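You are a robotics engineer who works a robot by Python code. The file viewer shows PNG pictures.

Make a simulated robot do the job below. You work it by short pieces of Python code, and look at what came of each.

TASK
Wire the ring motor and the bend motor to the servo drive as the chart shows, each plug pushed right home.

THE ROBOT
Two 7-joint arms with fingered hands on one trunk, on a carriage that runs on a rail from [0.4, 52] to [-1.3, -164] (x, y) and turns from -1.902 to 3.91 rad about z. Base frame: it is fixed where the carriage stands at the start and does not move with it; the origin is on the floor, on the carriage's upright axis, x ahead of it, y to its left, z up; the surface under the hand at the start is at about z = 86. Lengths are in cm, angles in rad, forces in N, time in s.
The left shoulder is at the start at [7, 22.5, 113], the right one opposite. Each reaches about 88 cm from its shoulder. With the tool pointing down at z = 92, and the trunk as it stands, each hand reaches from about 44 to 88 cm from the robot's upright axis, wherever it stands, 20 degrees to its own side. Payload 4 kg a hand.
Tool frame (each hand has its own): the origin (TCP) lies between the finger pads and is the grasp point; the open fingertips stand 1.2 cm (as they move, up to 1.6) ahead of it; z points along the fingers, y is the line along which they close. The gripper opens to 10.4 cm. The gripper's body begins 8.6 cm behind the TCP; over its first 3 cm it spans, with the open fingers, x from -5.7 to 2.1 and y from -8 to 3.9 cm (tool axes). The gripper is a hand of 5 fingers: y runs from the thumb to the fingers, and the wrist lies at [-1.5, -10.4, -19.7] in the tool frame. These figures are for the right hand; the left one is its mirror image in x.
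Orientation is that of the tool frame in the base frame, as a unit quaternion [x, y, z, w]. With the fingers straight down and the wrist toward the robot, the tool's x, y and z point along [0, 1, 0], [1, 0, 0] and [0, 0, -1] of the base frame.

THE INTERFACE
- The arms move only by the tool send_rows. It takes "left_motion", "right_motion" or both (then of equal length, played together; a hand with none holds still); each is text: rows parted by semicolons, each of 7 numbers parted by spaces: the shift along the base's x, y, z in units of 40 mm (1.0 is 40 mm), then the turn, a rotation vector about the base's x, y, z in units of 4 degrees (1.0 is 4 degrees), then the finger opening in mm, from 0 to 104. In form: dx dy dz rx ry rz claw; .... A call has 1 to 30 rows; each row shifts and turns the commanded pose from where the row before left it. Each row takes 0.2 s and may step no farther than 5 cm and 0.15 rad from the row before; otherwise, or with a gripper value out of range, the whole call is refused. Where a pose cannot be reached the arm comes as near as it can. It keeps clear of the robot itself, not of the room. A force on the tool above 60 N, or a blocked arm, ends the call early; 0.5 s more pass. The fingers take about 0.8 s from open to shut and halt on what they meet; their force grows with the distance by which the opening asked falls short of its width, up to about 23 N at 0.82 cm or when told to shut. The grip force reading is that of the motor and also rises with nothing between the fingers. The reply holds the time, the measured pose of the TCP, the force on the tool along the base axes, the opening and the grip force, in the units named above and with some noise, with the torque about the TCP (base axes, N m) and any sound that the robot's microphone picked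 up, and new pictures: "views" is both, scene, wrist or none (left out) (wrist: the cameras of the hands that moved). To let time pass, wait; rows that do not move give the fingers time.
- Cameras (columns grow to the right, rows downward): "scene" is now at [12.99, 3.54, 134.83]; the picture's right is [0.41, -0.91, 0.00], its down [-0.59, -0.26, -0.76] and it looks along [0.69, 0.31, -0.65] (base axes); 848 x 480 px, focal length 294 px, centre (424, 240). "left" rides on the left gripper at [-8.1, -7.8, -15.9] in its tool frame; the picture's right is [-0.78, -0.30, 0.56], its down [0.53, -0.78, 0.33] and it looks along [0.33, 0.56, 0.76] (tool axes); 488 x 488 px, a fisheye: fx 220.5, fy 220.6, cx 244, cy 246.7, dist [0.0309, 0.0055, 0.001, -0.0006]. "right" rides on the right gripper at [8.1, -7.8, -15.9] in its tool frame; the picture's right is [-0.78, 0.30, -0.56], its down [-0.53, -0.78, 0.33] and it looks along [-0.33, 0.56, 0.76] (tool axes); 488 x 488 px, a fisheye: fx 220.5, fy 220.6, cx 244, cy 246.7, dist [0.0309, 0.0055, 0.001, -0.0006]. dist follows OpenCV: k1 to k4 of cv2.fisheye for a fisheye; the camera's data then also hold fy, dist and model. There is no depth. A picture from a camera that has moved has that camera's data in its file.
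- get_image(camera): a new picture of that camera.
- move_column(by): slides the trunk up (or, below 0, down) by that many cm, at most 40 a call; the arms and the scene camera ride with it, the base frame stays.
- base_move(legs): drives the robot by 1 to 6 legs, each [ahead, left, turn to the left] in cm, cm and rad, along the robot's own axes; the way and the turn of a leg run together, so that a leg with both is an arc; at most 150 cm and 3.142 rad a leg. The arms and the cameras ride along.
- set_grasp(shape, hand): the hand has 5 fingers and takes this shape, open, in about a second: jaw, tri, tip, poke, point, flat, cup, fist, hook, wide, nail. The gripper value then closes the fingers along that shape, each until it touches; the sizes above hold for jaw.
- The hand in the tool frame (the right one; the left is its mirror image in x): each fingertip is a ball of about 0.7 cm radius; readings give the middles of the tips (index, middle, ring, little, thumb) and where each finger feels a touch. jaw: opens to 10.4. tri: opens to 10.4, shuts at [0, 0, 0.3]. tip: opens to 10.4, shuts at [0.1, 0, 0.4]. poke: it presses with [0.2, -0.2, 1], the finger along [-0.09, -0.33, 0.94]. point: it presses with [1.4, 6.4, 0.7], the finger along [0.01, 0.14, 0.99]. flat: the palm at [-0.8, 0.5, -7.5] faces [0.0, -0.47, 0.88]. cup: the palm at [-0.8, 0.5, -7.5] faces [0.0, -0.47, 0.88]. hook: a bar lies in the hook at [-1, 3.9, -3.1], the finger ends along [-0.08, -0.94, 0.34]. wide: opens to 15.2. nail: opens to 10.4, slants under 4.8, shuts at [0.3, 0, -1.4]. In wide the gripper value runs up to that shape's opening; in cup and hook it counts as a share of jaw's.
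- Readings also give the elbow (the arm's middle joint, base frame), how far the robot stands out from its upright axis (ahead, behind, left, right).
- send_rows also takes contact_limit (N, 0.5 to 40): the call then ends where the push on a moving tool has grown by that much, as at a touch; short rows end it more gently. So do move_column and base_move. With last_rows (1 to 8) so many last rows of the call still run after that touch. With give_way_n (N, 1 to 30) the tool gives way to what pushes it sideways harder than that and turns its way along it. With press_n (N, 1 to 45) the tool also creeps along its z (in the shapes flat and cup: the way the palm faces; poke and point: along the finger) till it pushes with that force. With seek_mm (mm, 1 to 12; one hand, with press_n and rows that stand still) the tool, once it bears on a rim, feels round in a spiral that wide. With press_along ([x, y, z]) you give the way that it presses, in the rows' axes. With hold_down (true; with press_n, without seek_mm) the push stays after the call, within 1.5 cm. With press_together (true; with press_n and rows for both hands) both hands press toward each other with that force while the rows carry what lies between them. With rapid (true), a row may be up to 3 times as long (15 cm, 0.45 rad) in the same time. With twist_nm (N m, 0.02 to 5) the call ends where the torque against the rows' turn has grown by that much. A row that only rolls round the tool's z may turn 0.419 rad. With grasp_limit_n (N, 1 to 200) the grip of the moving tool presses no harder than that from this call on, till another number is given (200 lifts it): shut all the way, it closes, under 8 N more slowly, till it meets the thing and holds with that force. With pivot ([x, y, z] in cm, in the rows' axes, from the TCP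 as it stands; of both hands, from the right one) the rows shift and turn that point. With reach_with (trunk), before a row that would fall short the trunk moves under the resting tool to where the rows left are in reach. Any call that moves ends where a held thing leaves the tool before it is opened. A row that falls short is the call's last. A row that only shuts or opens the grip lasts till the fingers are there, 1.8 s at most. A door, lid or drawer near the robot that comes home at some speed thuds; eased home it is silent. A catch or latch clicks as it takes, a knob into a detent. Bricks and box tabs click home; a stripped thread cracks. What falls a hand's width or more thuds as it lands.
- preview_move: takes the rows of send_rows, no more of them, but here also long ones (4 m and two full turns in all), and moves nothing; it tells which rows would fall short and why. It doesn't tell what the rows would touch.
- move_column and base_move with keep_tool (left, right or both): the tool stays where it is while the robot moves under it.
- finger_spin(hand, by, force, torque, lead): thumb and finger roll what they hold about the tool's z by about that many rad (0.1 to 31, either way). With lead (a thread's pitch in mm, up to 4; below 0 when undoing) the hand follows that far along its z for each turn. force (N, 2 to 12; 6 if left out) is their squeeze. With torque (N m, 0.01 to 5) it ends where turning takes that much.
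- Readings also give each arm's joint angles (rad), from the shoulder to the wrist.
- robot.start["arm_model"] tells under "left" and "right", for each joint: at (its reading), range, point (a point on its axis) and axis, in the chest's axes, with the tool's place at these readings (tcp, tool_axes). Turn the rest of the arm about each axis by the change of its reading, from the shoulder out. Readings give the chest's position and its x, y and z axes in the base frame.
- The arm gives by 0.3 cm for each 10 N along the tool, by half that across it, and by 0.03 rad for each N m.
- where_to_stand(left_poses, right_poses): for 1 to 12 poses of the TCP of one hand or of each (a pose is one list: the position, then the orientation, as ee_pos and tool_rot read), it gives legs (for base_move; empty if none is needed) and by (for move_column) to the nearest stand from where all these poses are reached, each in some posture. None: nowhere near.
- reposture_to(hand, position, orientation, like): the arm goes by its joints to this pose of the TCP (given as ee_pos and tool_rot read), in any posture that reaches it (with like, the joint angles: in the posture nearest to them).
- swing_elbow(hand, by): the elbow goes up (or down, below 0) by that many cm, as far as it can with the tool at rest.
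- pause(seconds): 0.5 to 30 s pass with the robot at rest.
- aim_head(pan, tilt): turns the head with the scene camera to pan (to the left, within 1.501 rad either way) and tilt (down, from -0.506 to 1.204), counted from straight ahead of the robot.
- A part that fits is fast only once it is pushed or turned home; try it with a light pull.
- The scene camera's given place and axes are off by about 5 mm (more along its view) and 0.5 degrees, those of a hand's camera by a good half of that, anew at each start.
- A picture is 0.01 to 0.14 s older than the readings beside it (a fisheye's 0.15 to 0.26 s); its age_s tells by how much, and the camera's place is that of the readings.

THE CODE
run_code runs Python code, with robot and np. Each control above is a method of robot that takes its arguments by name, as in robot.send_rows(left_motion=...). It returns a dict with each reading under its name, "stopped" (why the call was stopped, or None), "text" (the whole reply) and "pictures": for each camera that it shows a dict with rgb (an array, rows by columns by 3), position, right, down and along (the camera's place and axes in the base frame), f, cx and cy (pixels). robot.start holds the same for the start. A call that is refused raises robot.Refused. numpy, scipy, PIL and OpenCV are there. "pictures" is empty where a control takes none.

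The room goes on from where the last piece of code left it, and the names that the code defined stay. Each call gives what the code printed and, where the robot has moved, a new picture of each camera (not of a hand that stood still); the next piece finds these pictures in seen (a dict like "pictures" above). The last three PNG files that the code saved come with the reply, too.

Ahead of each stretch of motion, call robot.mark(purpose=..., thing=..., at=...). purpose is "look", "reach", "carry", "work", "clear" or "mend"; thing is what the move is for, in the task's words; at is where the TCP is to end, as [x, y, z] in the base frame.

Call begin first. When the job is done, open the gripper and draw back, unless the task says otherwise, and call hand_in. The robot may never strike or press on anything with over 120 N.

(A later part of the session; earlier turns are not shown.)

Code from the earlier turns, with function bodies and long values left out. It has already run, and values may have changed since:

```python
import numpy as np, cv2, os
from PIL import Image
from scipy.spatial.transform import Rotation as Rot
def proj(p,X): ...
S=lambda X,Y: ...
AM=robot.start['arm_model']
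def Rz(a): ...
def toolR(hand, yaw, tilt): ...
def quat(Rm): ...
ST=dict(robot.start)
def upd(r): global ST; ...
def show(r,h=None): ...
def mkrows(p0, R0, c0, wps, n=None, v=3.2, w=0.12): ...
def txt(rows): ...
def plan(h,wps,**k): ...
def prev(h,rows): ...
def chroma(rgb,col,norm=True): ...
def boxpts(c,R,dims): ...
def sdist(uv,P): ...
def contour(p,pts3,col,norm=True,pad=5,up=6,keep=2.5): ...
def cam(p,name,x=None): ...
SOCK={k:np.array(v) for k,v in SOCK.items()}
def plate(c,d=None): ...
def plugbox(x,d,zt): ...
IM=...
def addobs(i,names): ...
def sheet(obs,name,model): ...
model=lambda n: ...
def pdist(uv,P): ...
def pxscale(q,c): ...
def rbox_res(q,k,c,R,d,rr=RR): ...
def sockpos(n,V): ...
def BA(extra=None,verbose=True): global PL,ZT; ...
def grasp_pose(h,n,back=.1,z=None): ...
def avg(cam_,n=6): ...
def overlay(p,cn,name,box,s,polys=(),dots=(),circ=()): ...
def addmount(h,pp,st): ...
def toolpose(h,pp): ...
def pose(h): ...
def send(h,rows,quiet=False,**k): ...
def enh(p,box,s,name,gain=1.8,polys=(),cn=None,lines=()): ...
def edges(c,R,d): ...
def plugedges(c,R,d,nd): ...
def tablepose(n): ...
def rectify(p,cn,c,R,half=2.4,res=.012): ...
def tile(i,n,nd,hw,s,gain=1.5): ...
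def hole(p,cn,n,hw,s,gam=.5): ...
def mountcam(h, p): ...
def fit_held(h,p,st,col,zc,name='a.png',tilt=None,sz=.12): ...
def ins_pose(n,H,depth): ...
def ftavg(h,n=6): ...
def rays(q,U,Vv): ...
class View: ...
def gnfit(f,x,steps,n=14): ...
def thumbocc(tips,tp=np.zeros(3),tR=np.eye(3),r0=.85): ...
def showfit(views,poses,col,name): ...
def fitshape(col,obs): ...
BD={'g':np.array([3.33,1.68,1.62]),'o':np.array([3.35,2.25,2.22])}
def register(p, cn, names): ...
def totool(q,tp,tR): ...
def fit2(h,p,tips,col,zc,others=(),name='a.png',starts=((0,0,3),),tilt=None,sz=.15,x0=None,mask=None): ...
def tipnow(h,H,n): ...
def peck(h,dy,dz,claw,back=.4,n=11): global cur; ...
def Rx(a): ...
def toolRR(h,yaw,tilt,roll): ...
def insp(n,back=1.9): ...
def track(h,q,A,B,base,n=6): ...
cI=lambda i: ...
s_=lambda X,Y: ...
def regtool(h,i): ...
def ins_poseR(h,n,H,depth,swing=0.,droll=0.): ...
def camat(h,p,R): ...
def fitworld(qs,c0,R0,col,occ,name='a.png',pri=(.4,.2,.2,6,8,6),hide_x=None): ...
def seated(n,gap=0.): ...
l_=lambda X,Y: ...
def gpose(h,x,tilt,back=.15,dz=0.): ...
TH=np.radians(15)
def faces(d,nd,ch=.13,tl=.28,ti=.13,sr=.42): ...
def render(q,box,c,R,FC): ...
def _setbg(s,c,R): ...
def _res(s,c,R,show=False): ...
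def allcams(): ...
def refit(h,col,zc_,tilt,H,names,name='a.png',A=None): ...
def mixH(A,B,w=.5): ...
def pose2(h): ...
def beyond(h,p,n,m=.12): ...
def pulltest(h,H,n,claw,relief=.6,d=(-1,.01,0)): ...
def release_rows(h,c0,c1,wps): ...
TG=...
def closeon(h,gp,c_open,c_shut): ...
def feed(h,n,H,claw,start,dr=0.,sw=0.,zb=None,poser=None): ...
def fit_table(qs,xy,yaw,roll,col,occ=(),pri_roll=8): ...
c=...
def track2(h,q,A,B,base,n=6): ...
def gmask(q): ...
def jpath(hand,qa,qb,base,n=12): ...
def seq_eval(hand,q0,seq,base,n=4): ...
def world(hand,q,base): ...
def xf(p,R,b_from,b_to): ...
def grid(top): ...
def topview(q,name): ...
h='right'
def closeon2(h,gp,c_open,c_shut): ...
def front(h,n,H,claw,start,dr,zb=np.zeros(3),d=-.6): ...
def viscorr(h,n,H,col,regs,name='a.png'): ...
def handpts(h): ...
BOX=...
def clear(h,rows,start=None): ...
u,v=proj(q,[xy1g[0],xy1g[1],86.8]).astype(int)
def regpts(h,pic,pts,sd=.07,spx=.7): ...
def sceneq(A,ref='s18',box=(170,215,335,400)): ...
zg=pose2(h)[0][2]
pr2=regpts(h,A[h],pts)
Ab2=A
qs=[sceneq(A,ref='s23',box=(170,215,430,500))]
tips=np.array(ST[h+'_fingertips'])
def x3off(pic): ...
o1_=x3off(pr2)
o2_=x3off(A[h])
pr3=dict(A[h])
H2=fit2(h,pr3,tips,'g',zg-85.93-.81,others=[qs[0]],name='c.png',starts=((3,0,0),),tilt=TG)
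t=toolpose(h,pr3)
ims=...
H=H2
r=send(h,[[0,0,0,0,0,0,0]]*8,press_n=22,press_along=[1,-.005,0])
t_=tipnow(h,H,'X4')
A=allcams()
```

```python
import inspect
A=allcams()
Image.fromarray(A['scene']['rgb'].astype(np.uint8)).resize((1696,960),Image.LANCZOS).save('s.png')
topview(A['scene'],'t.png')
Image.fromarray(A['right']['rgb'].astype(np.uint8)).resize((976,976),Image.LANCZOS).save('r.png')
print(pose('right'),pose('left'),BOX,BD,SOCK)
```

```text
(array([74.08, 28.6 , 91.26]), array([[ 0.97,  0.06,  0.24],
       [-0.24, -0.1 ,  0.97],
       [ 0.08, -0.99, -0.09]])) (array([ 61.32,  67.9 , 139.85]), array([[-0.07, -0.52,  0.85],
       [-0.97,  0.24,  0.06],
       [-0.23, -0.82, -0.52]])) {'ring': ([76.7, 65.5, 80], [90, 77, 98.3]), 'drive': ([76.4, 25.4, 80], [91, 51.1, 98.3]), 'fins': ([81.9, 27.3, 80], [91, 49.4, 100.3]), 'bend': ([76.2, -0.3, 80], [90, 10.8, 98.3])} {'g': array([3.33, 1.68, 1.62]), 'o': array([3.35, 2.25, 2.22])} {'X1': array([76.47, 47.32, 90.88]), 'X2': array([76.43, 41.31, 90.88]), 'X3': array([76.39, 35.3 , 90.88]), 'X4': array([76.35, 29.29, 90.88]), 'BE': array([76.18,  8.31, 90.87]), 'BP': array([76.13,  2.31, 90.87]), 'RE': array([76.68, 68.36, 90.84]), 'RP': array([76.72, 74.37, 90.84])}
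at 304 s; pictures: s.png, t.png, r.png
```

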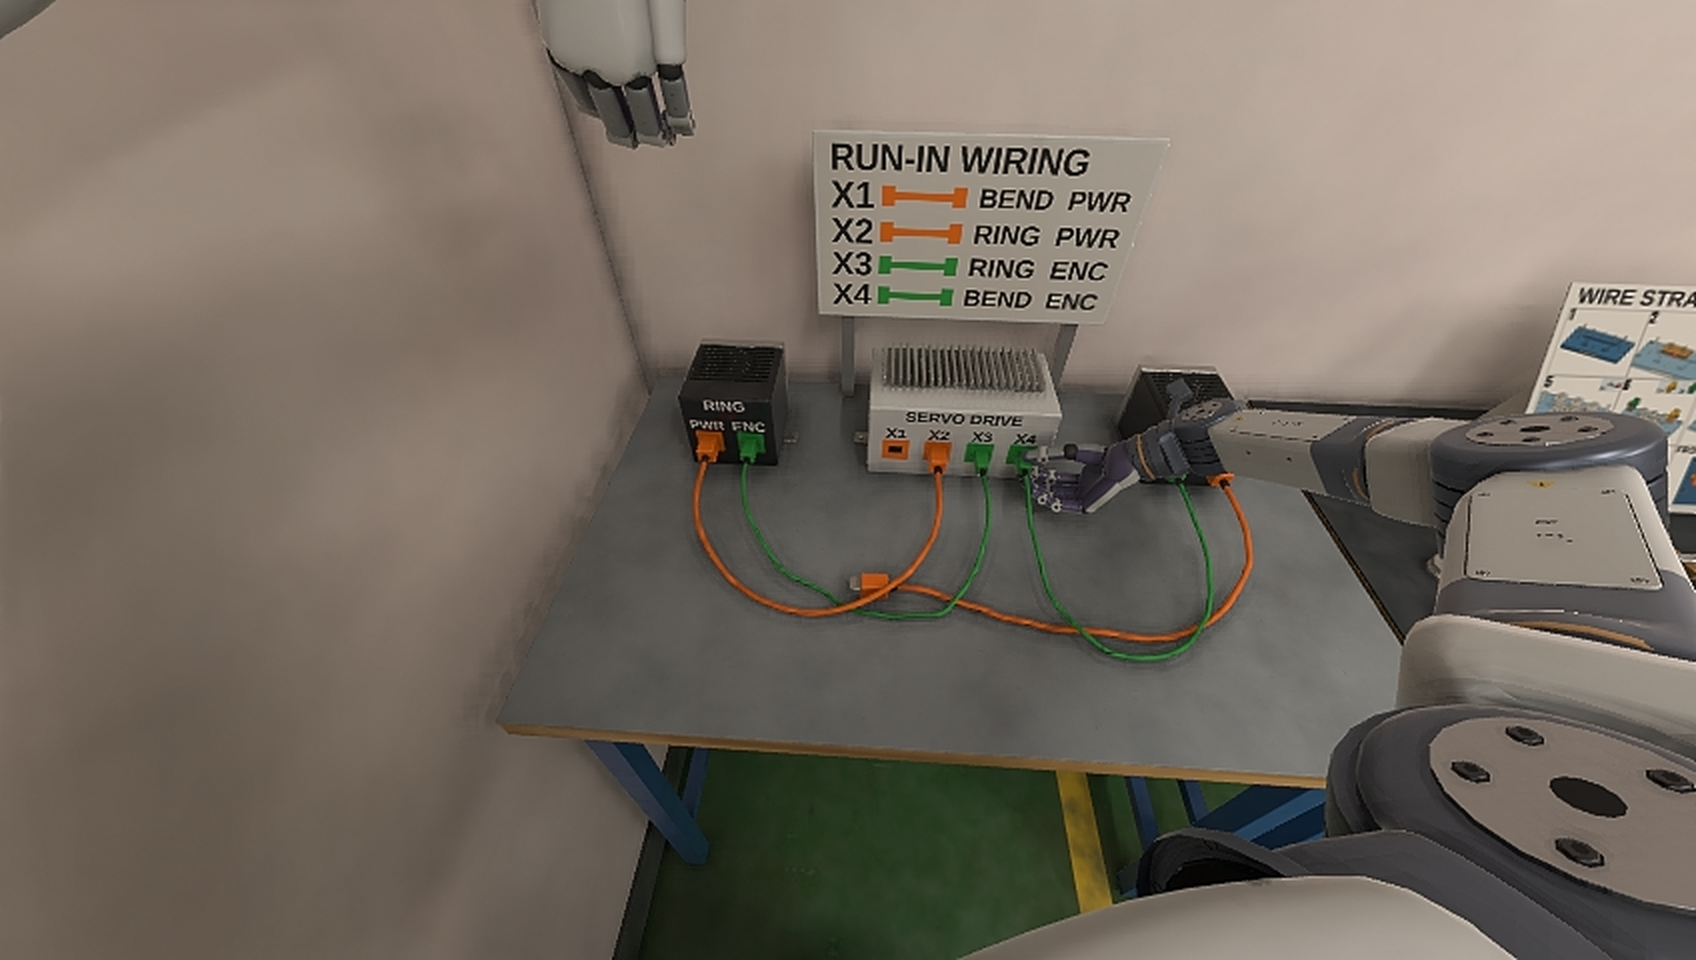

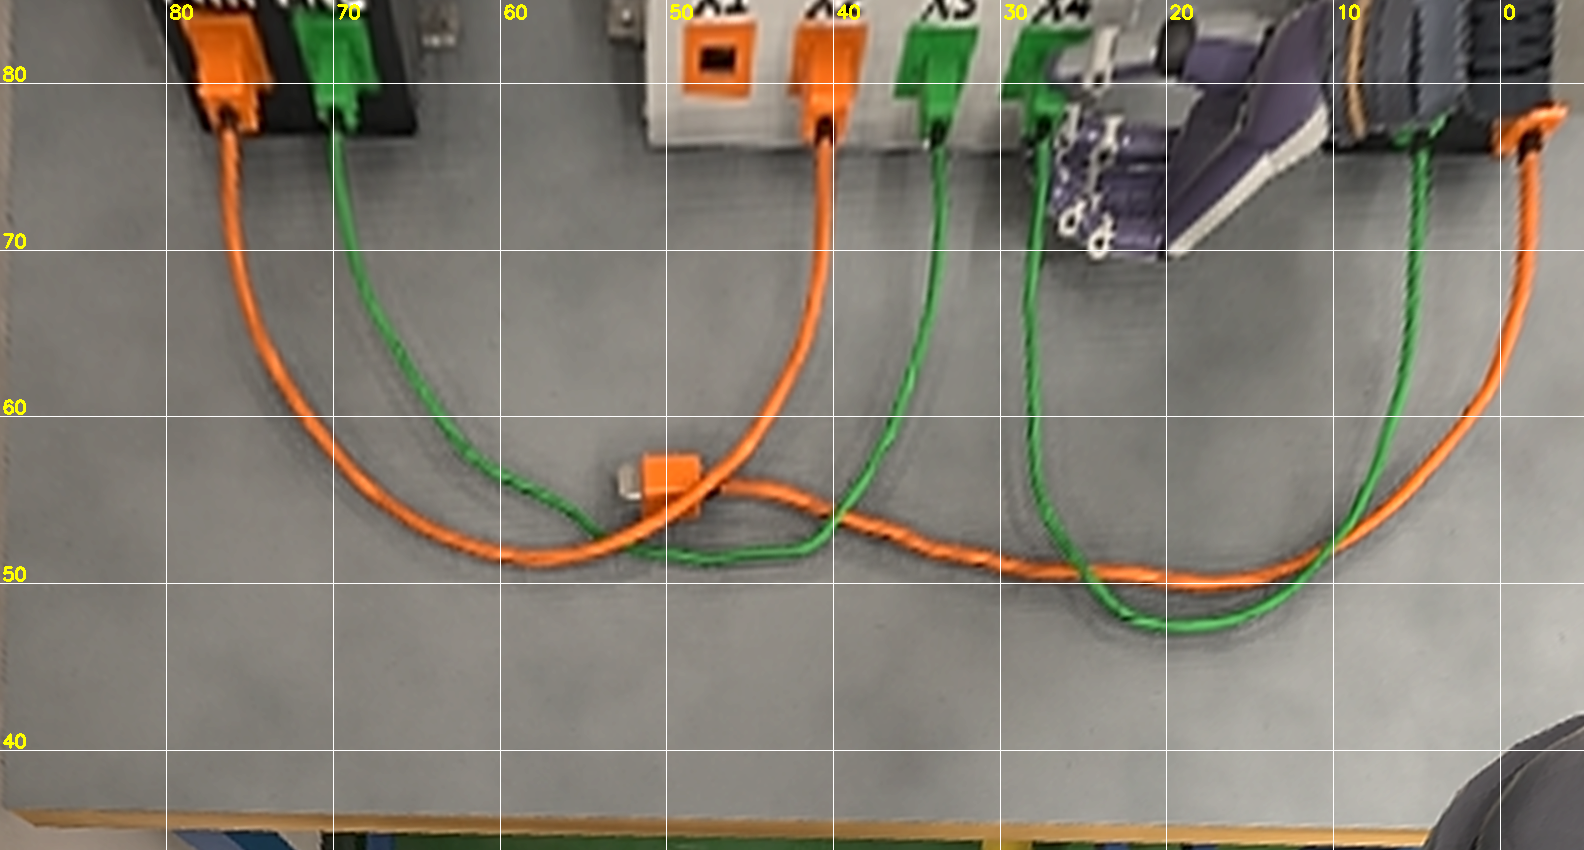

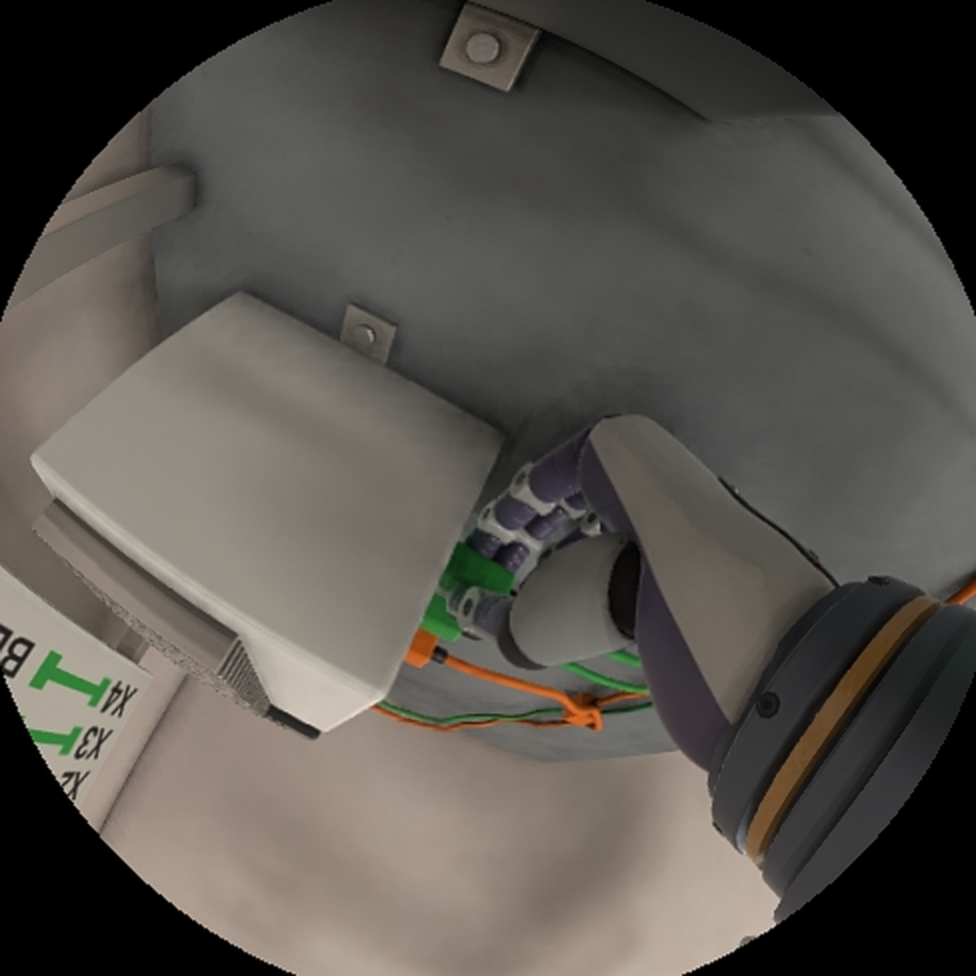

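```python
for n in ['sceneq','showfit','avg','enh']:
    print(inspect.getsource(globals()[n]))
q=avg('scene',12)
uv=proj(q,np.array([[55.3,50.5,87.]]))[0];print(uv)
u,v=int(uv[0]),int(uv[1])
c=q['rgb'][v-18:v+18,u-28:u+28]
Image.fromarray(np.clip(c*1.4,0,255).astype(np.uint8)).resize((56*22,36*22),Image.BICUBIC).save('c.png')
```

```text
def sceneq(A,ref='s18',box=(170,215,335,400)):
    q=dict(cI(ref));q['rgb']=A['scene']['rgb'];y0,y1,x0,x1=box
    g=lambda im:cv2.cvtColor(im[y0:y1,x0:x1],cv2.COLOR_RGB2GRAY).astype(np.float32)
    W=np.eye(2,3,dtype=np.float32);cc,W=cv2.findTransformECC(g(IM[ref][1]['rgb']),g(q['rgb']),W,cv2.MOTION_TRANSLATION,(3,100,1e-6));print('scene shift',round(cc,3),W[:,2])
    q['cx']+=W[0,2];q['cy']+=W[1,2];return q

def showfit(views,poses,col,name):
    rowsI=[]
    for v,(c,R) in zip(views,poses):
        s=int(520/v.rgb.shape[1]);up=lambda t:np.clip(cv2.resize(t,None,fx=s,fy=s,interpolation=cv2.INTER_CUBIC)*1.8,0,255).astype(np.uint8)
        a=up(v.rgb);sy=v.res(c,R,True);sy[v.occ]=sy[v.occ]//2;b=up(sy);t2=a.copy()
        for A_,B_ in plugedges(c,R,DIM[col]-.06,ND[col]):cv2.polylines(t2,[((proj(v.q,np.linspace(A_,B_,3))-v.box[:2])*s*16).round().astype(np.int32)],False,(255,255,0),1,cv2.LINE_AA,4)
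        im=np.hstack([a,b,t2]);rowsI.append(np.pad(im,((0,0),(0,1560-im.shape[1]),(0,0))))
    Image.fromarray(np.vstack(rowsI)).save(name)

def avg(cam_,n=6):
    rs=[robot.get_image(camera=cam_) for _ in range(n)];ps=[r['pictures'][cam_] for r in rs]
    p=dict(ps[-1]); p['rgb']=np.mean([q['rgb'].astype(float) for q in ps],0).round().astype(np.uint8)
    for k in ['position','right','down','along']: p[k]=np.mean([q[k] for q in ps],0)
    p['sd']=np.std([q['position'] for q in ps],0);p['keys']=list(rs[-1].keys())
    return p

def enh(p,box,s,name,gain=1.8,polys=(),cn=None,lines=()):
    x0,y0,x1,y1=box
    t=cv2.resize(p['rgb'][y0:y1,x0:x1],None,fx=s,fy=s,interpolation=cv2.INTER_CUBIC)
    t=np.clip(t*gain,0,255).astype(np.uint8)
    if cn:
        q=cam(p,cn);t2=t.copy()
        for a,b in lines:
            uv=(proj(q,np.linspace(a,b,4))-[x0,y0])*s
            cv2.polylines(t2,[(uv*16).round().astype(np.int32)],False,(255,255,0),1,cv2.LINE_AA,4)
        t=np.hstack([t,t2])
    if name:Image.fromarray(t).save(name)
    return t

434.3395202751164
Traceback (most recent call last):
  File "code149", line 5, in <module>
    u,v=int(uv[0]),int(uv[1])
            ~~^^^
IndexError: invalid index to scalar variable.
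at 304 s; pictures: none, as the robot has not moved
```

```python
uv=proj(q,np.array([55.3,50.5,87.]));print(uv)
u,v=int(uv[0]),int(uv[1])
c=q['rgb'][v-18:v+18,u-28:u+28]
Image.fromarray(np.clip(c*1.4,0,255).astype(np.uint8)).resize((56*22,36*22),Image.BICUBIC).save('c.png')
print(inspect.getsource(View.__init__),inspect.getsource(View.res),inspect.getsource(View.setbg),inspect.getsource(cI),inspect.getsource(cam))
print([k for k in IM])
```

```text
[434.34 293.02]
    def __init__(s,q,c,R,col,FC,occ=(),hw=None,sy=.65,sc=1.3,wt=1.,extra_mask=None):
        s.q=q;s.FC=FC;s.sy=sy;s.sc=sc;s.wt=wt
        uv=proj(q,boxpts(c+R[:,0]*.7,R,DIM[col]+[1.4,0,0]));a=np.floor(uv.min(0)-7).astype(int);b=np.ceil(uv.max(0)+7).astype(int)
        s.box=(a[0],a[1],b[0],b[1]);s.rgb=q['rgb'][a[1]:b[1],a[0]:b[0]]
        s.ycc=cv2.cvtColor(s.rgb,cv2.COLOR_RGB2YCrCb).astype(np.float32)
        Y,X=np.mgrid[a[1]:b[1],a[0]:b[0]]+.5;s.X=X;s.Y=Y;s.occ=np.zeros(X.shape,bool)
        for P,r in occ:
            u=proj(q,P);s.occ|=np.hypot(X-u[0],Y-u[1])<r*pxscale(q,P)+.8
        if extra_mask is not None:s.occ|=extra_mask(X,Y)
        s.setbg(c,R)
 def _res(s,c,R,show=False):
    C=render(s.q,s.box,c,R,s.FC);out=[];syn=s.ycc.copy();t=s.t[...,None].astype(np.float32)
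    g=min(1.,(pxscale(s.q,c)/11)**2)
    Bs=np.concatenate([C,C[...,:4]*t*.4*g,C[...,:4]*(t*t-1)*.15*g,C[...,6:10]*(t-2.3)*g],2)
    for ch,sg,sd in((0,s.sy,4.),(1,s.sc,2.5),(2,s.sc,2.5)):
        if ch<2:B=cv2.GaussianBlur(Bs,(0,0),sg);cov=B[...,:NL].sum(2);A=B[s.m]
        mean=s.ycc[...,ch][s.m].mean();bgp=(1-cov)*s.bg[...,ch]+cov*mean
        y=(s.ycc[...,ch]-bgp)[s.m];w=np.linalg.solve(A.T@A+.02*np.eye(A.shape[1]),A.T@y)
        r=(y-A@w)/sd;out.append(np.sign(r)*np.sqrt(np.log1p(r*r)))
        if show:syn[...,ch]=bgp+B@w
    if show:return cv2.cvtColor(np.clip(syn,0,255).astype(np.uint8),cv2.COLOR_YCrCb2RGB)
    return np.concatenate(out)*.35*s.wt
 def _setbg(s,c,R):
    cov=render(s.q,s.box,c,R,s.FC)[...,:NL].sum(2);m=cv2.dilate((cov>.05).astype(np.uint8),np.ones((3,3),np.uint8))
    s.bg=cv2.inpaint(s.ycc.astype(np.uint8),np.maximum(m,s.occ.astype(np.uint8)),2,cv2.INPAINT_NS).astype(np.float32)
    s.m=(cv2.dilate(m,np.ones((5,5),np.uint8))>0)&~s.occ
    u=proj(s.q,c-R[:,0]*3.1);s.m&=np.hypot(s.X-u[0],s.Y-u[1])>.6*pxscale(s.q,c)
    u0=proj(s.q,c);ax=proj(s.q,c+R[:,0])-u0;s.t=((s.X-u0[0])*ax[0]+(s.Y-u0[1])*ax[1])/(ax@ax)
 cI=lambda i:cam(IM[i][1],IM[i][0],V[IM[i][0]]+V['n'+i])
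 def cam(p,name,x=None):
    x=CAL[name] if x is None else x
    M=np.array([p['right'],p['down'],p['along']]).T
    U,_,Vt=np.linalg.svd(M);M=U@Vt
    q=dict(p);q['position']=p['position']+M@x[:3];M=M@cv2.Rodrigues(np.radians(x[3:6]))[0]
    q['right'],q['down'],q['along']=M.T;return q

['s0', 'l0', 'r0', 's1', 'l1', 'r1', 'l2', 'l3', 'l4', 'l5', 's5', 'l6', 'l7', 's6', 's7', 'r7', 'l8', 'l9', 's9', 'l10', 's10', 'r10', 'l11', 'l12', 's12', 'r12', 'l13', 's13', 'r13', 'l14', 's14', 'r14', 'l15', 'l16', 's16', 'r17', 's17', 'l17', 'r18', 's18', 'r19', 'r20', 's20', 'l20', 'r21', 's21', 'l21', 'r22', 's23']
at 304 s; pictures: c.png
```

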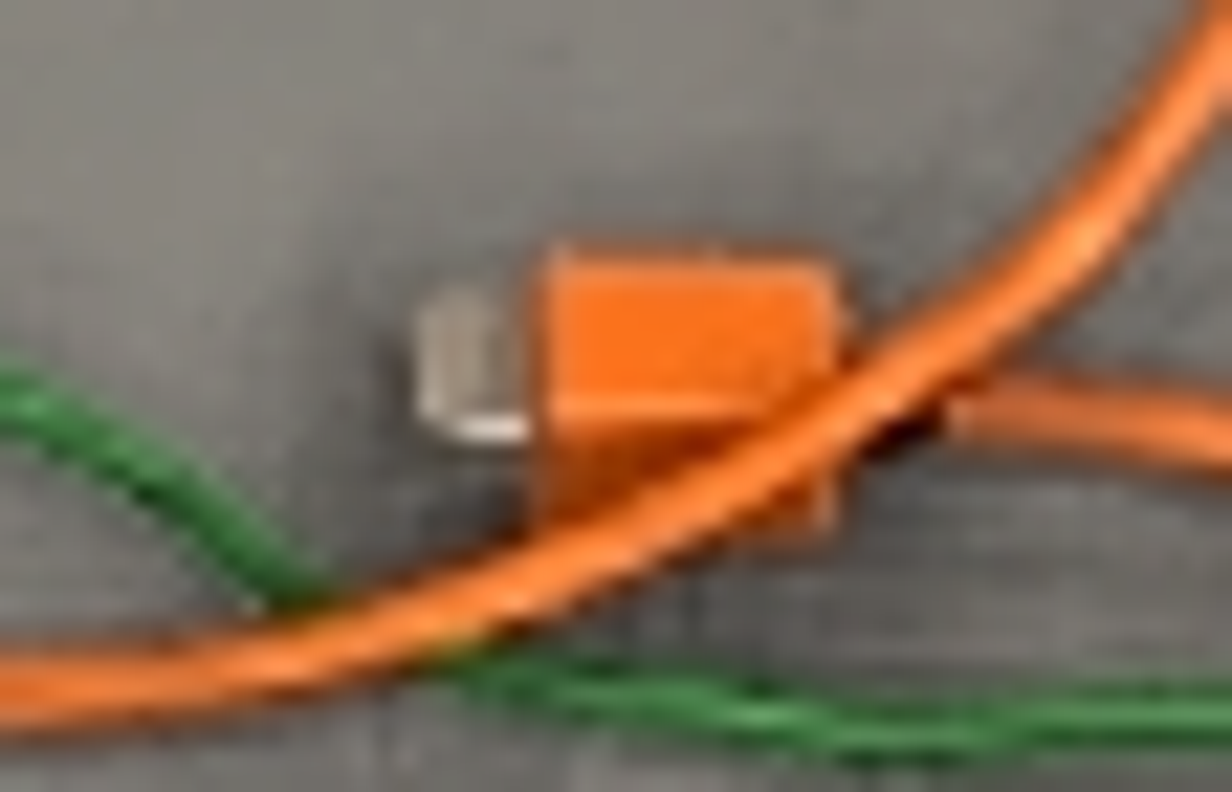

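```python
qs=cam(q,'scene')
print(IM['s23'][0], np.abs(IM['s23'][1]['position']-q['position']))
qs=dict(cI('s23'));qs['rgb']=q['rgb']
cab=[(np.array(p),.55) for p in np.vstack([np.linspace([57.2,45.5,87.7],[54.2,48.2,87.6],8),np.linspace([54.2,48.2,87.6],[53.2,50.3,87.3],6),np.linspace([53.2,50.3,87.3],[52,54,86.9],8)])]
res={}
for roll in (0,90):
    res[roll]=fit_table([qs],(55.3,49.6),1.57,roll,'o',occ=cab)
showfit([res[0][1][0],res[90][1][0]],[res[0][0],res[90][0]],'o','f.png')
print(np.array(AM['right']['range']), ST['right_joint angles'], ST['right_shape'],ST['left_shape'],ST['robot x, y, heading'],ST['chest position'],ST['trunk travel left (down, up)'])
```

```text
scene [0.12 0.   0.01]
c [55.36 49.64 87.15] yaw 1.617 pitch 0.5 roll 3.2 +- [0.08 1.56 3.75] cost 44.8 40.3
c [55.32 49.62 87.12] yaw 1.609 pitch -0.1 roll 92.3 +- [0.08 1.4  3.51] cost 46.3 42.7
[[-1.15  2.97]
 [-0.4   2.57]
 [-2.57  2.57]
 [ 0.03  2.51]
 [-2.86  2.86]
 [-2.01  2.01]
 [-3.    3.  ]] [1.045, 1.236, -1.712, 0.995, -0.244, 0.834, -1.934] jaw jaw [0.32, 48.21, 0.47] [0.61, 48.34, 128.31] [-77.9, 16.1]
at 304 s; pictures: f.png
```

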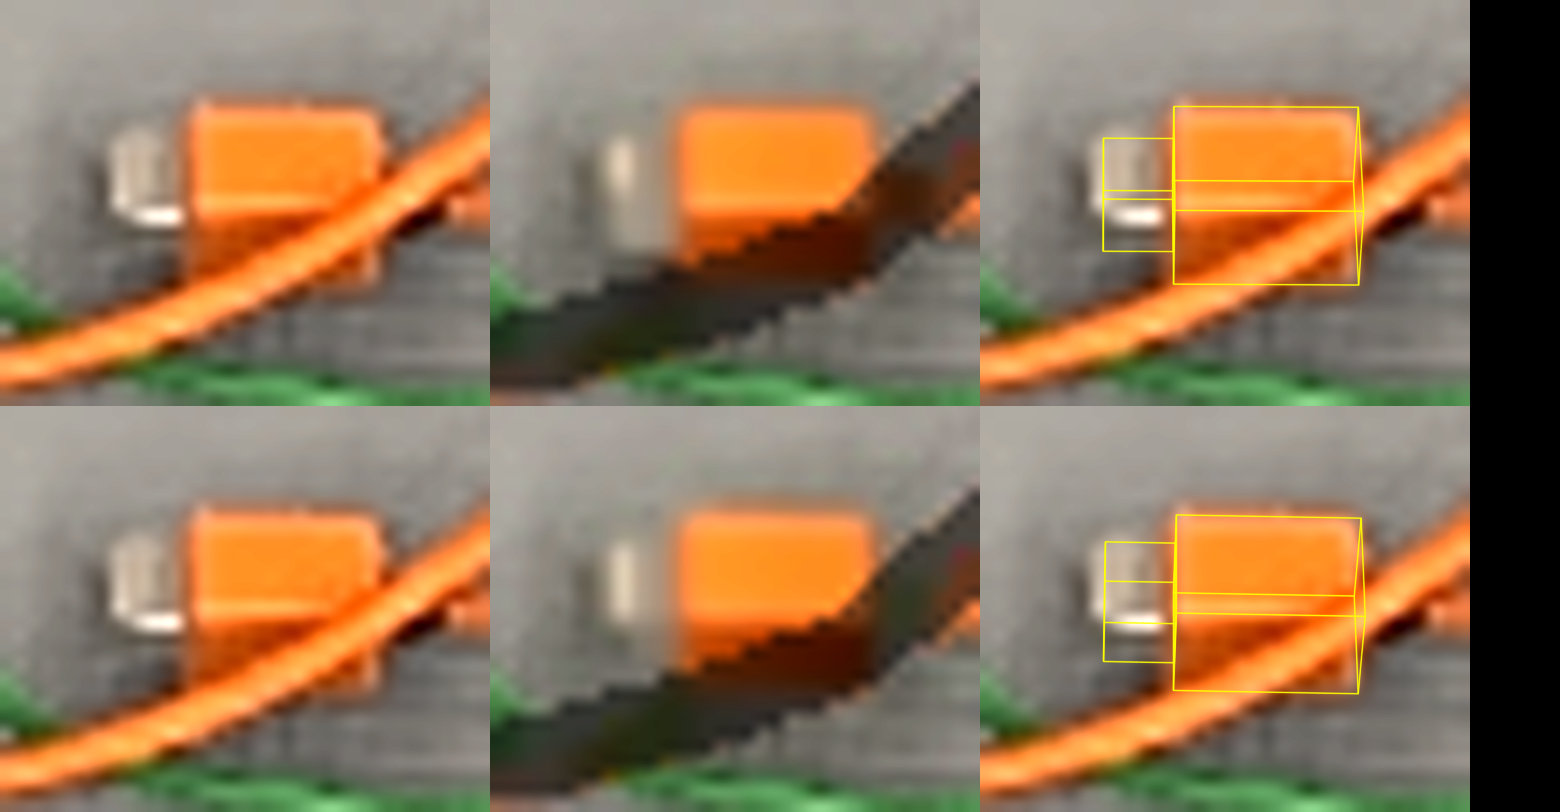

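```python
tiles=[]
from PIL import ImageDraw
for k in ['s16','s17','l17','r17','s18','r18','r19','s20','l20','r20','s21','r21','l21','r22','s23']:
    qq=cI(k);P=np.array([55.3,50.3,87.1]);uv=proj(qq,P);sc=pxscale(qq,P);hw=int(max(8,sc*5))
    u,v=int(uv[0]),int(uv[1]);im=np.pad(qq['rgb'],((200,200),(200,200),(0,0)))
    if not(-100<u<im.shape[1]-300 and -100<v<im.shape[0]-300): print(k,'out');continue
    c=im[v+200-hw:v+200+hw,u+200-hw:u+200+hw]
    t=Image.fromarray(np.clip(c*1.5,0,255).astype(np.uint8)).resize((320,320),Image.BICUBIC);ImageDraw.Draw(t).text((3,3),k+' '+str(qq['position'].round(0)),fill='yellow');tiles.append(np.array(t))
while len(tiles)%5:tiles.append(np.zeros((320,320,3),np.uint8))
Image.fromarray(np.vstack([np.hstack(tiles[i:i+5]) for i in range(0,len(tiles),5)])).save('c.png')
```

```text
at 304 s; pictures: c.png
```

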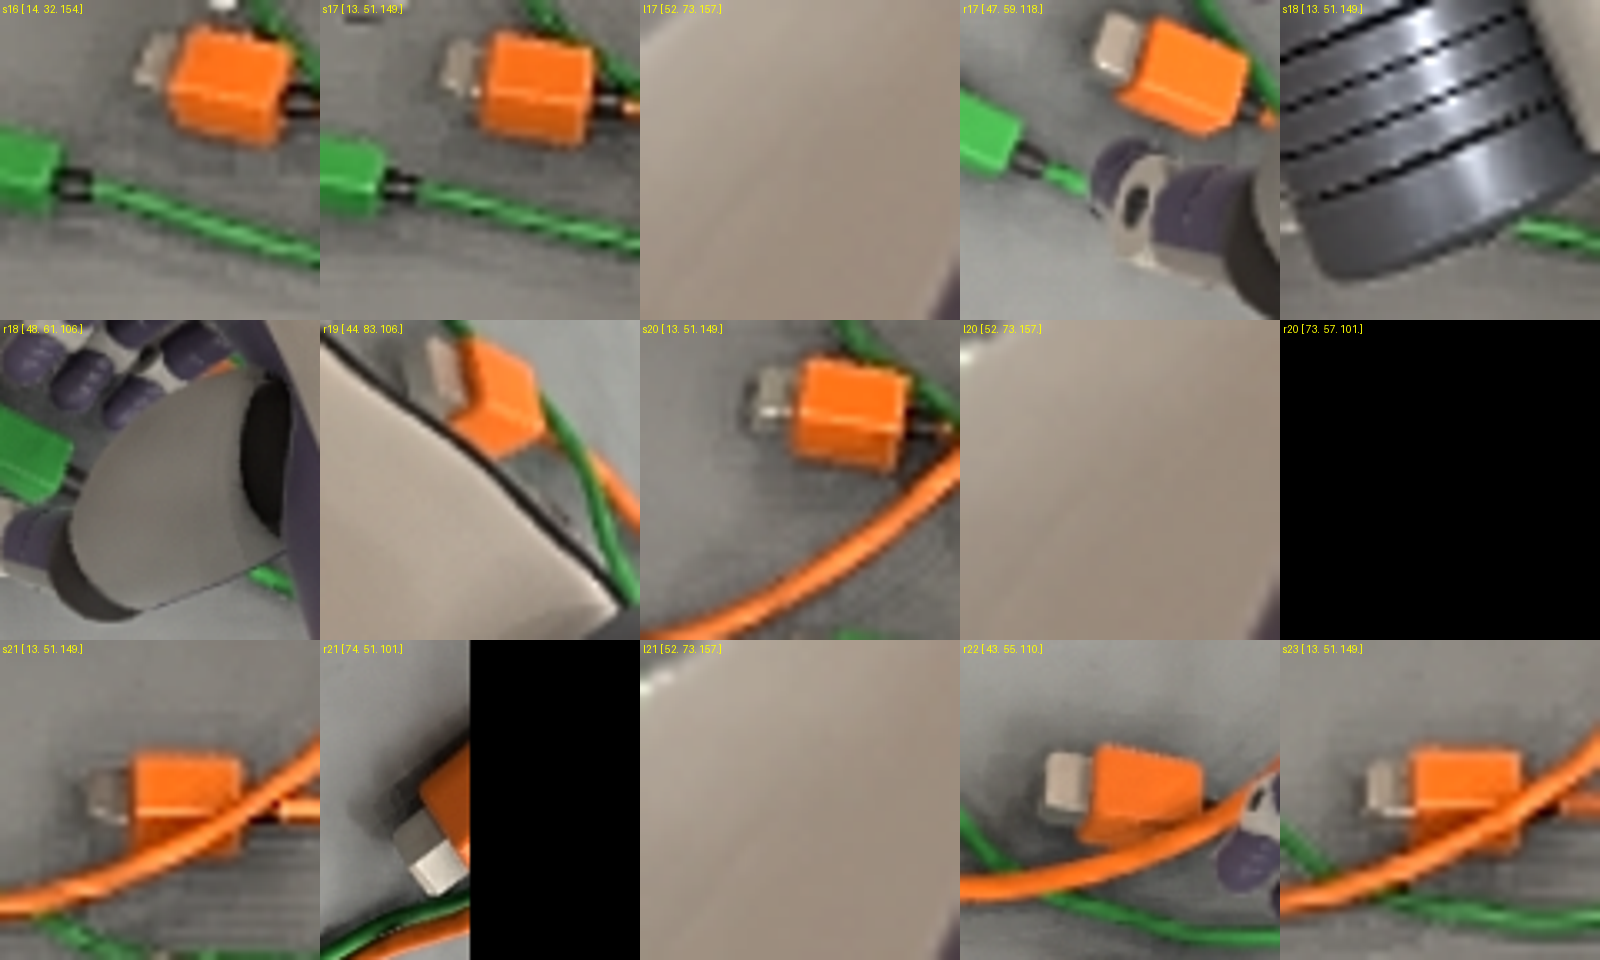

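```python
h='right';base0=(48.3,0.47,128.3)
xo=np.array([55.33,49.63,1.61])
gp,gR=gpose(h,xo,TH,back=.25);print(gp)
hov=(gp+[0,2.5,6],gR)
def insV(h,d,tilt=TH): return (SOCK['X1']+[-2.92-.25+d,0,.65],toolR(h,0,tilt))
seq=[hov,(gp,gR),(gp+[1.5,.5,4],toolR(h,1.45,TH)),(np.array([62,49,92.5]),toolR(h,.7,TH)),insV(h,-5),insV(h,1.2)]
rng=np.random.default_rng(0)
def search(h,seq,base,N=14):
    lo,hi=np.array(AM[h]['range']).T;out=[]
    for i in range(N):
        q0=rng.uniform(lo*.8,hi*.8)
        em,mm,ey,ez,qs_,el=seq_eval(h,q0,seq,base,n=3)
        out.append((em,mm,ey,ez,qs_,el))
    out.sort(key=lambda o:(o[0]>.02,-o[1] if o[0]<.02 else o[0]))
    return out
import time;t0=time.time()
o=search(h,seq,base0,10)
for em,mm,ey,ez,qs_,el in o[:5]:print(round(em,3),round(mm,2),round(ey),round(ez),qs_[0].round(2),qs_[-1].round(2),el[0].round(),el[-1].round())
print(time.time()-t0)
```

```text
[55.34 49.38 87.57]
0.0 0.17 48 96 [ 0.11  0.37 -0.21  2.14  0.12 -1.51  0.87] [ 0.82 -0.17  0.33  0.97 -1.05 -1.68  1.86] [27. 23. 97.] [ 38.  48. 107.]
0.028 0.03 34 116 [ 1.08  1.04 -1.55  2.14 -2.7   1.2  -1.28] [ 1.43  0.43 -1.95  0.97 -1.95  1.61 -0.38] [ 45.  14. 119.] [ 50.  34. 123.]
0.028 0.03 34 116 [ 1.01  1.04 -1.47  2.14 -2.71  1.22 -1.31] [ 1.43  0.43 -1.95  0.97 -1.95  1.61 -0.38] [ 44.  13. 118.] [ 50.  34. 123.]
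0.028 0.03 34 116 [ 0.84  1.02 -1.26  2.14 -2.72  1.26 -1.41] [ 1.43  0.43 -1.95  0.97 -1.95  1.61 -0.38] [ 43.  13. 116.] [ 50.  34. 123.]
0.265 0.03 50 95 [ 0.12 -0.33  0.24  2.14  2.83  1.49 -2.97] [ 0.87 -0.26  0.54  0.97  1.89  1.58 -1.32] [17. 44. 96.] [ 37.  50. 108.]
3.7563209533691406
at 304 s; pictures: none, as the robot has not moved
```

```python
def trace(h,q,seq,base,n=4):
    for a_,b_ in zip(seq[:-1],seq[1:]):
        q,e,P,m,y_,z_=track2(h,q,a_,b_,base,n);print(np.round(b_[0],1),'e',round(e,3),'m',round(m,2),q.round(2),'elb',P[3].round(),'wr',P[5].round())
    return q
p,R=pose(h);qn=np.array(ST['right_joint angles'])
out1=(p+[-.4,-2.8,.6],Rx(np.radians(-10))@R)
out2=(np.array([69,26,97.]),toolRR(h,.25,TH,np.radians(60)))
out3=(np.array([61,38,100.]),toolRR(h,.9,TH,np.radians(25)))
seq2=[(p,R),out1,out2,out3]+seq
for b in [base0,(48.3,.47,122),(48.3,.47,134),(48.3,.2,128.3)]:
    print(b);trace(h,qn,seq2,b)
```

```text
(48.3, 0.47, 128.3)
[73.7 25.8 91.9] e 0.0 m 0.99 [ 0.68  1.3  -1.09  1.1  -0.84  0.86 -1.6 ] elb [ 38.   6. 120.] wr [ 67.  11. 107.]
[69. 26. 97.] e 0.0 m 0.97 [ 0.74  1.44 -1.02  1.39 -1.22  1.04 -1.38] elb [ 36.   4. 125.] wr [ 65.  14. 115.]
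[ 61.  38. 100.] e 0.0 m 0.53 [ 1.05  1.33 -1.2   1.98 -2.    1.34 -1.19] elb [ 39.   6. 124.] wr [ 56.  34. 121.]
[55.3 51.9 93.6] e 0.0 m 0.16 [ 1.05  1.04 -1.52  2.14 -2.7   1.21 -1.29] elb [ 44.  14. 119.] wr [ 45.  45. 112.]
[55.3 49.4 87.6] e 0.028 m 0.03 [ 0.8   1.06 -1.4   2.06 -2.83  1.1  -1.31] elb [ 42.  12. 116.] wr [ 45.  42. 106.]
[56.8 49.9 91.6] e 0.002 m 0.03 [ 1.06  1.03 -1.58  2.09 -2.75  1.26 -1.14] elb [ 44.  14. 119.] wr [ 46.  45. 110.]
[62.  49.  92.5] e 0.0 m 0.17 [ 1.49  0.74 -1.99  1.84 -2.33  1.56 -0.43] elb [ 50.  24. 125.] wr [ 50.  53. 111.]
[68.3 47.3 91.5] e 0.0 m 0.35 [ 1.49  0.52 -2.01  1.29 -1.91  1.66 -0.16] elb [ 51.  31. 125.] wr [ 62.  58. 110.]
[74.5 47.3 91.5] e 0.0 m 0.36 [ 1.43  0.43 -1.95  0.97 -1.95  1.61 -0.38] elb [ 50.  34. 123.] wr [ 68.  58. 110.]
(48.3, 0.47, 122)
[73.7 25.8 91.9] e 0.0 m 1.1 [ 0.8   1.4  -1.13  1.22 -0.88  0.91 -1.47] elb [ 37.   5. 117.] wr [ 67.  11. 107.]
[69. 26. 97.] e 0.0 m 0.84 [ 0.86  1.5  -1.    1.45 -1.23  1.17 -1.31] elb [ 36.   3. 120.] wr [ 65.  14. 115.]
[ 61.  38. 100.] e 0.0 m 0.51 [ 1.23  1.35 -1.21  2.   -1.88  1.47 -1.22] elb [ 40.   6. 120.] wr [ 56.  34. 121.]
[55.3 51.9 93.6] e 0.0 m 0.29 [ 1.24  1.08 -1.54  2.22 -2.53  1.29 -1.33] elb [ 45.  13. 116.] wr [ 45.  45. 112.]
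[55.3 49.4 87.6] e 0.0 m 0.16 [ 0.98  1.12 -1.44  2.18 -2.7   1.18 -1.34] elb [ 43.  11. 113.] wr [ 45.  42. 106.]
[56.8 49.9 91.6] e 0.0 m 0.18 [ 1.22  1.08 -1.57  2.19 -2.59  1.34 -1.19] elb [ 45.  13. 116.] wr [ 46.  45. 110.]
[62.  49.  92.5] e 0.0 m 0.32 [ 1.64  0.78 -1.99  1.92 -2.22  1.62 -0.47] elb [ 50.  23. 123.] wr [ 50.  53. 111.]
[68.3 47.3 91.5] e 0.0 m 0.29 [ 1.64  0.55 -2.05  1.38 -1.82  1.72 -0.17] elb [ 51.  31. 123.] wr [ 62.  58. 110.]
[74.5 47.3 91.5] e 0.0 m 0.3 [ 1.57  0.48 -1.99  1.08 -1.87  1.68 -0.38] elb [ 51.  33. 121.] wr [ 68.  58. 110.]
(48.3, 0.47, 134)
[73.7 25.8 91.9] e 0.0 m 0.79 [ 0.6   1.17 -1.04  0.94 -0.82  0.86 -1.72] elb [ 39.   8. 122.] wr [ 67.  11. 107.]
[69. 26. 97.] e 0.0 m 1.01 [ 0.65  1.36 -1.02  1.3  -1.22  0.96 -1.46] elb [ 37.   5. 128.] wr [ 65.  14. 115.]
[ 61.  38. 100.] e 0.0 m 0.59 [ 0.94  1.3  -1.23  1.93 -2.1   1.22 -1.16] elb [ 40.   7. 128.] wr [ 56.  34. 121.]
[55.3 51.9 93.6] e 0.006 m 0.03 [ 0.91  0.99 -1.51  2.03 -2.83  1.13 -1.26] elb [ 44.  14. 122.] wr [ 45.  45. 112.]
[55.3 49.4 87.6] e 0.162 m 0.03 [ 0.88  0.99 -1.51  2.01 -2.83  1.1  -1.25] elb [ 42.  13. 119.] wr [ 45.  42. 106.]
[56.8 49.9 91.6] e 0.136 m 0.03 [ 0.97  0.98 -1.62  1.98 -2.83  1.18 -1.07] elb [ 44.  15. 122.] wr [ 46.  45. 110.]
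[62.  49.  92.5] e 0.0 m 0.07 [ 1.36  0.7  -2.    1.73 -2.41  1.49 -0.39] elb [ 50.  25. 128.] wr [ 50.  53. 111.]
[68.3 47.3 91.5] e 0.0 m 0.41 [ 1.35  0.47 -1.97  1.17 -1.98  1.6  -0.17] elb [ 50.  33. 126.] wr [ 62.  58. 110.]
[74.5 47.3 91.5] e 0.0 m 0.43 [ 1.31  0.37 -1.91  0.81 -2.    1.53 -0.4 ] elb [ 49.  36. 125.] wr [ 68.  58. 110.]
(48.3, 0.2, 128.3)
[73.7 25.8 91.9] e 0.0 m 0.73 [ 1.01  0.87 -1.21  0.86 -1.1   1.01 -1.53] elb [ 36.   7. 116.] wr [ 67.  11. 107.]
[69. 26. 97.] e 0.0 m 0.83 [ 1.15  1.   -1.29  1.19 -1.37  1.17 -1.36] elb [ 35.   4. 121.] wr [ 65.  14. 115.]
[ 61.  38. 100.] e 0.0 m 0.71 [ 1.43  0.91 -1.59  1.77 -1.95  1.29 -1.22] elb [ 39.   7. 125.] wr [ 56.  34. 121.]
[55.3 51.9 93.6] e 0.0 m 0.26 [ 1.28  0.66 -1.72  1.93 -2.61  1.13 -1.33] elb [ 42.  14. 120.] wr [ 45.  45. 112.]
[55.3 49.4 87.6] e 0.0 m 0.11 [ 1.08  0.71 -1.65  1.86 -2.75  1.05 -1.38] elb [ 39.  12. 115.] wr [ 45.  42. 106.]
[56.8 49.9 91.6] e 0.0 m 0.13 [ 1.29  0.65 -1.79  1.89 -2.64  1.18 -1.17] elb [ 42.  14. 120.] wr [ 46.  45. 110.]
[62.  49.  92.5] e 0.0 m 0.28 [ 1.52  0.34 -2.03  1.59 -2.25  1.46 -0.52] elb [ 46.  25. 126.] wr [ 50.  53. 111.]
[68.3 47.3 91.5] e 0.0 m 0.37 [ 1.43  0.07 -1.98  0.9  -1.93  1.63 -0.36] elb [ 45.  34. 123.] wr [ 62.  58. 110.]
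[74.5 47.3 91.5] e 0.005 m 0.09 [ 1.3  -0.22 -1.85  0.12 -2.06  1.48 -0.8 ] elb [ 41.  43. 119.] wr [ 68.  58. 110.]
at 304 s; pictures: none, as the robot has not moved
```

```python
h='right'
hovp=gp+[0.05,4.2,5.0]
wps=[(np.array([69.5,26,97.]),toolRR(h,.2,TH,np.radians(62)),30),(np.array([61,40,100.]),toolRR(h,.95,TH,np.radians(24)),32),(hovp,gR,32)]
rows=release_rows(h,15,25,wps);print(len(rows));clear(h,rows)
def compress(rows,k):
    out=[]
    for i in range(0,len(rows),k):
        b=rows[i:i+k];Q=Rot.identity()
        for r_ in b:Q=Rot.from_rotvec(np.radians(r_[3:6]*4))*Q
        out.append(np.r_[b[:,:3].sum(0),np.degrees(Q.as_rotvec())/4,b[-1,6]])
    return np.array(out)
def longrows(seq,c):
    return np.array([np.r_[(b[0]-a[0])/4,np.degrees(Rot.from_matrix(b[1]@a[1].T).as_rotvec())/4,c] for a,b in zip(seq[:-1],seq[1:])])
rest=[(hovp,gR),(gp+[0,4,0.1],gR),(gp,gR),(gp+[1.5,.5,4],toolR(h,1.45,TH)),(np.array([62,49,92.5]),toolR(h,.7,TH)),insV(h,-5),insV(h,1.2)]
allr=np.vstack([compress(rows,3),longrows(rest,30)]);print(len(allr));prev(h,allr)
```

```text
23
[(np.float64(0.6), 0), (np.float64(0.6), 0), (np.float64(0.6), 0), (np.float64(0.7), 0), (np.float64(1.1), 0), (np.float64(2.4), 0), (np.float64(4.2), 0), (np.float64(5.7), 0), (np.float64(6.6), 1), (np.float64(6.8), 1), (np.float64(6.9), 2), (np.float64(7.3), 2), (np.float64(8.1), 2), (np.float64(8.9), 2), (np.float64(9.8), 2), (np.float64(10.6), 2), (np.float64(11.3), 2), (np.float64(11.9), 2), (np.float64(12.5), 2), (np.float64(13.1), 2), (np.float64(13.9), 2), (np.float64(14.6), 2), (np.float64(15.1), 2)]
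14
14 rows: every row is in reach
right fingertips at the last pose, as now bent (base frame): [[74.8, 45.9, 91.2], [73.4, 46.0, 90.8], [71.6, 46.6, 90.9], [70.0, 46.7, 91.7], [74.5, 48.6, 91.3]]
at 304 s; pictures: scene
```

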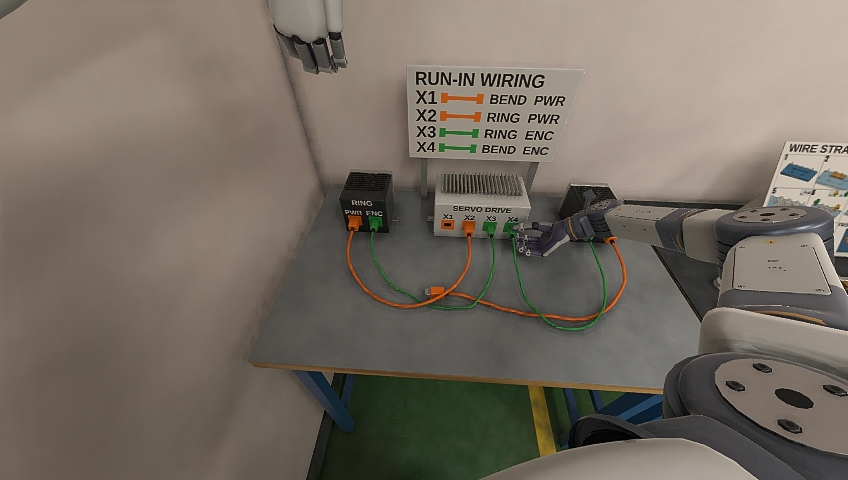

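```python
robot.mark(purpose='clear',thing='bend encoder plug in X4',at=[73.7,25.8,92.0])
r=send(h,rows[:6],quiet=True);print(r['stopped'],r[h+'_ft_force'],r[h+'_ee_pos'])
robot.mark(purpose='reach',thing='bend power plug for X1',at=gp.tolist())
r=send(h,rows[6:])
print(r['right_joint angles'],r['right_fingertips'],r['chest position'])
A=allcams()
enh(A['right'],(130,130,400,400),4,'r.png',1.5)
topview(A['scene'],'t.png')
```

```text
None [-1.1, 0.1, 0.9] [72.15, 25.93, 93.64]
t 309.6 stopped: None | base [0.32, 48.2, 0.47] chest [0.46, 48.3, 128.31]
right pos [55.27, 53.65, 92.77] rot [0.69, 0.712, 0.086, -0.095] F [-0.5, 0.7, -0.7] T [-0.01, -0.02, 0.03] w 3.11 g 0.1
   q [1.41, 0.939, -1.958, 2.1, -2.677, 1.141, -1.058] elb [47.53, 17.7, 124.24] tips [[0.54, 2.27, 0.45], [-1.11, 2.26, 0.36], [-2.79, 2.25, -0.02], [-4.18, 2.52, -1.17], [0.01, -2.29, 0.31]]
   extra {"right joints allow a turn about the tool's z of": [4.887, -1.571]}
   fine [55.2  53.69 92.66]
[1.41, 0.939, -1.958, 2.1, -2.677, 1.141, -1.058] [[0.54, 2.27, 0.45], [-1.11, 2.26, 0.36], [-2.79, 2.25, -0.02], [-4.18, 2.52, -1.17], [0.01, -2.29, 0.31]] [0.46, 48.3, 128.31]
at 310 s; pictures: scene, right, r.png, t.png
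```

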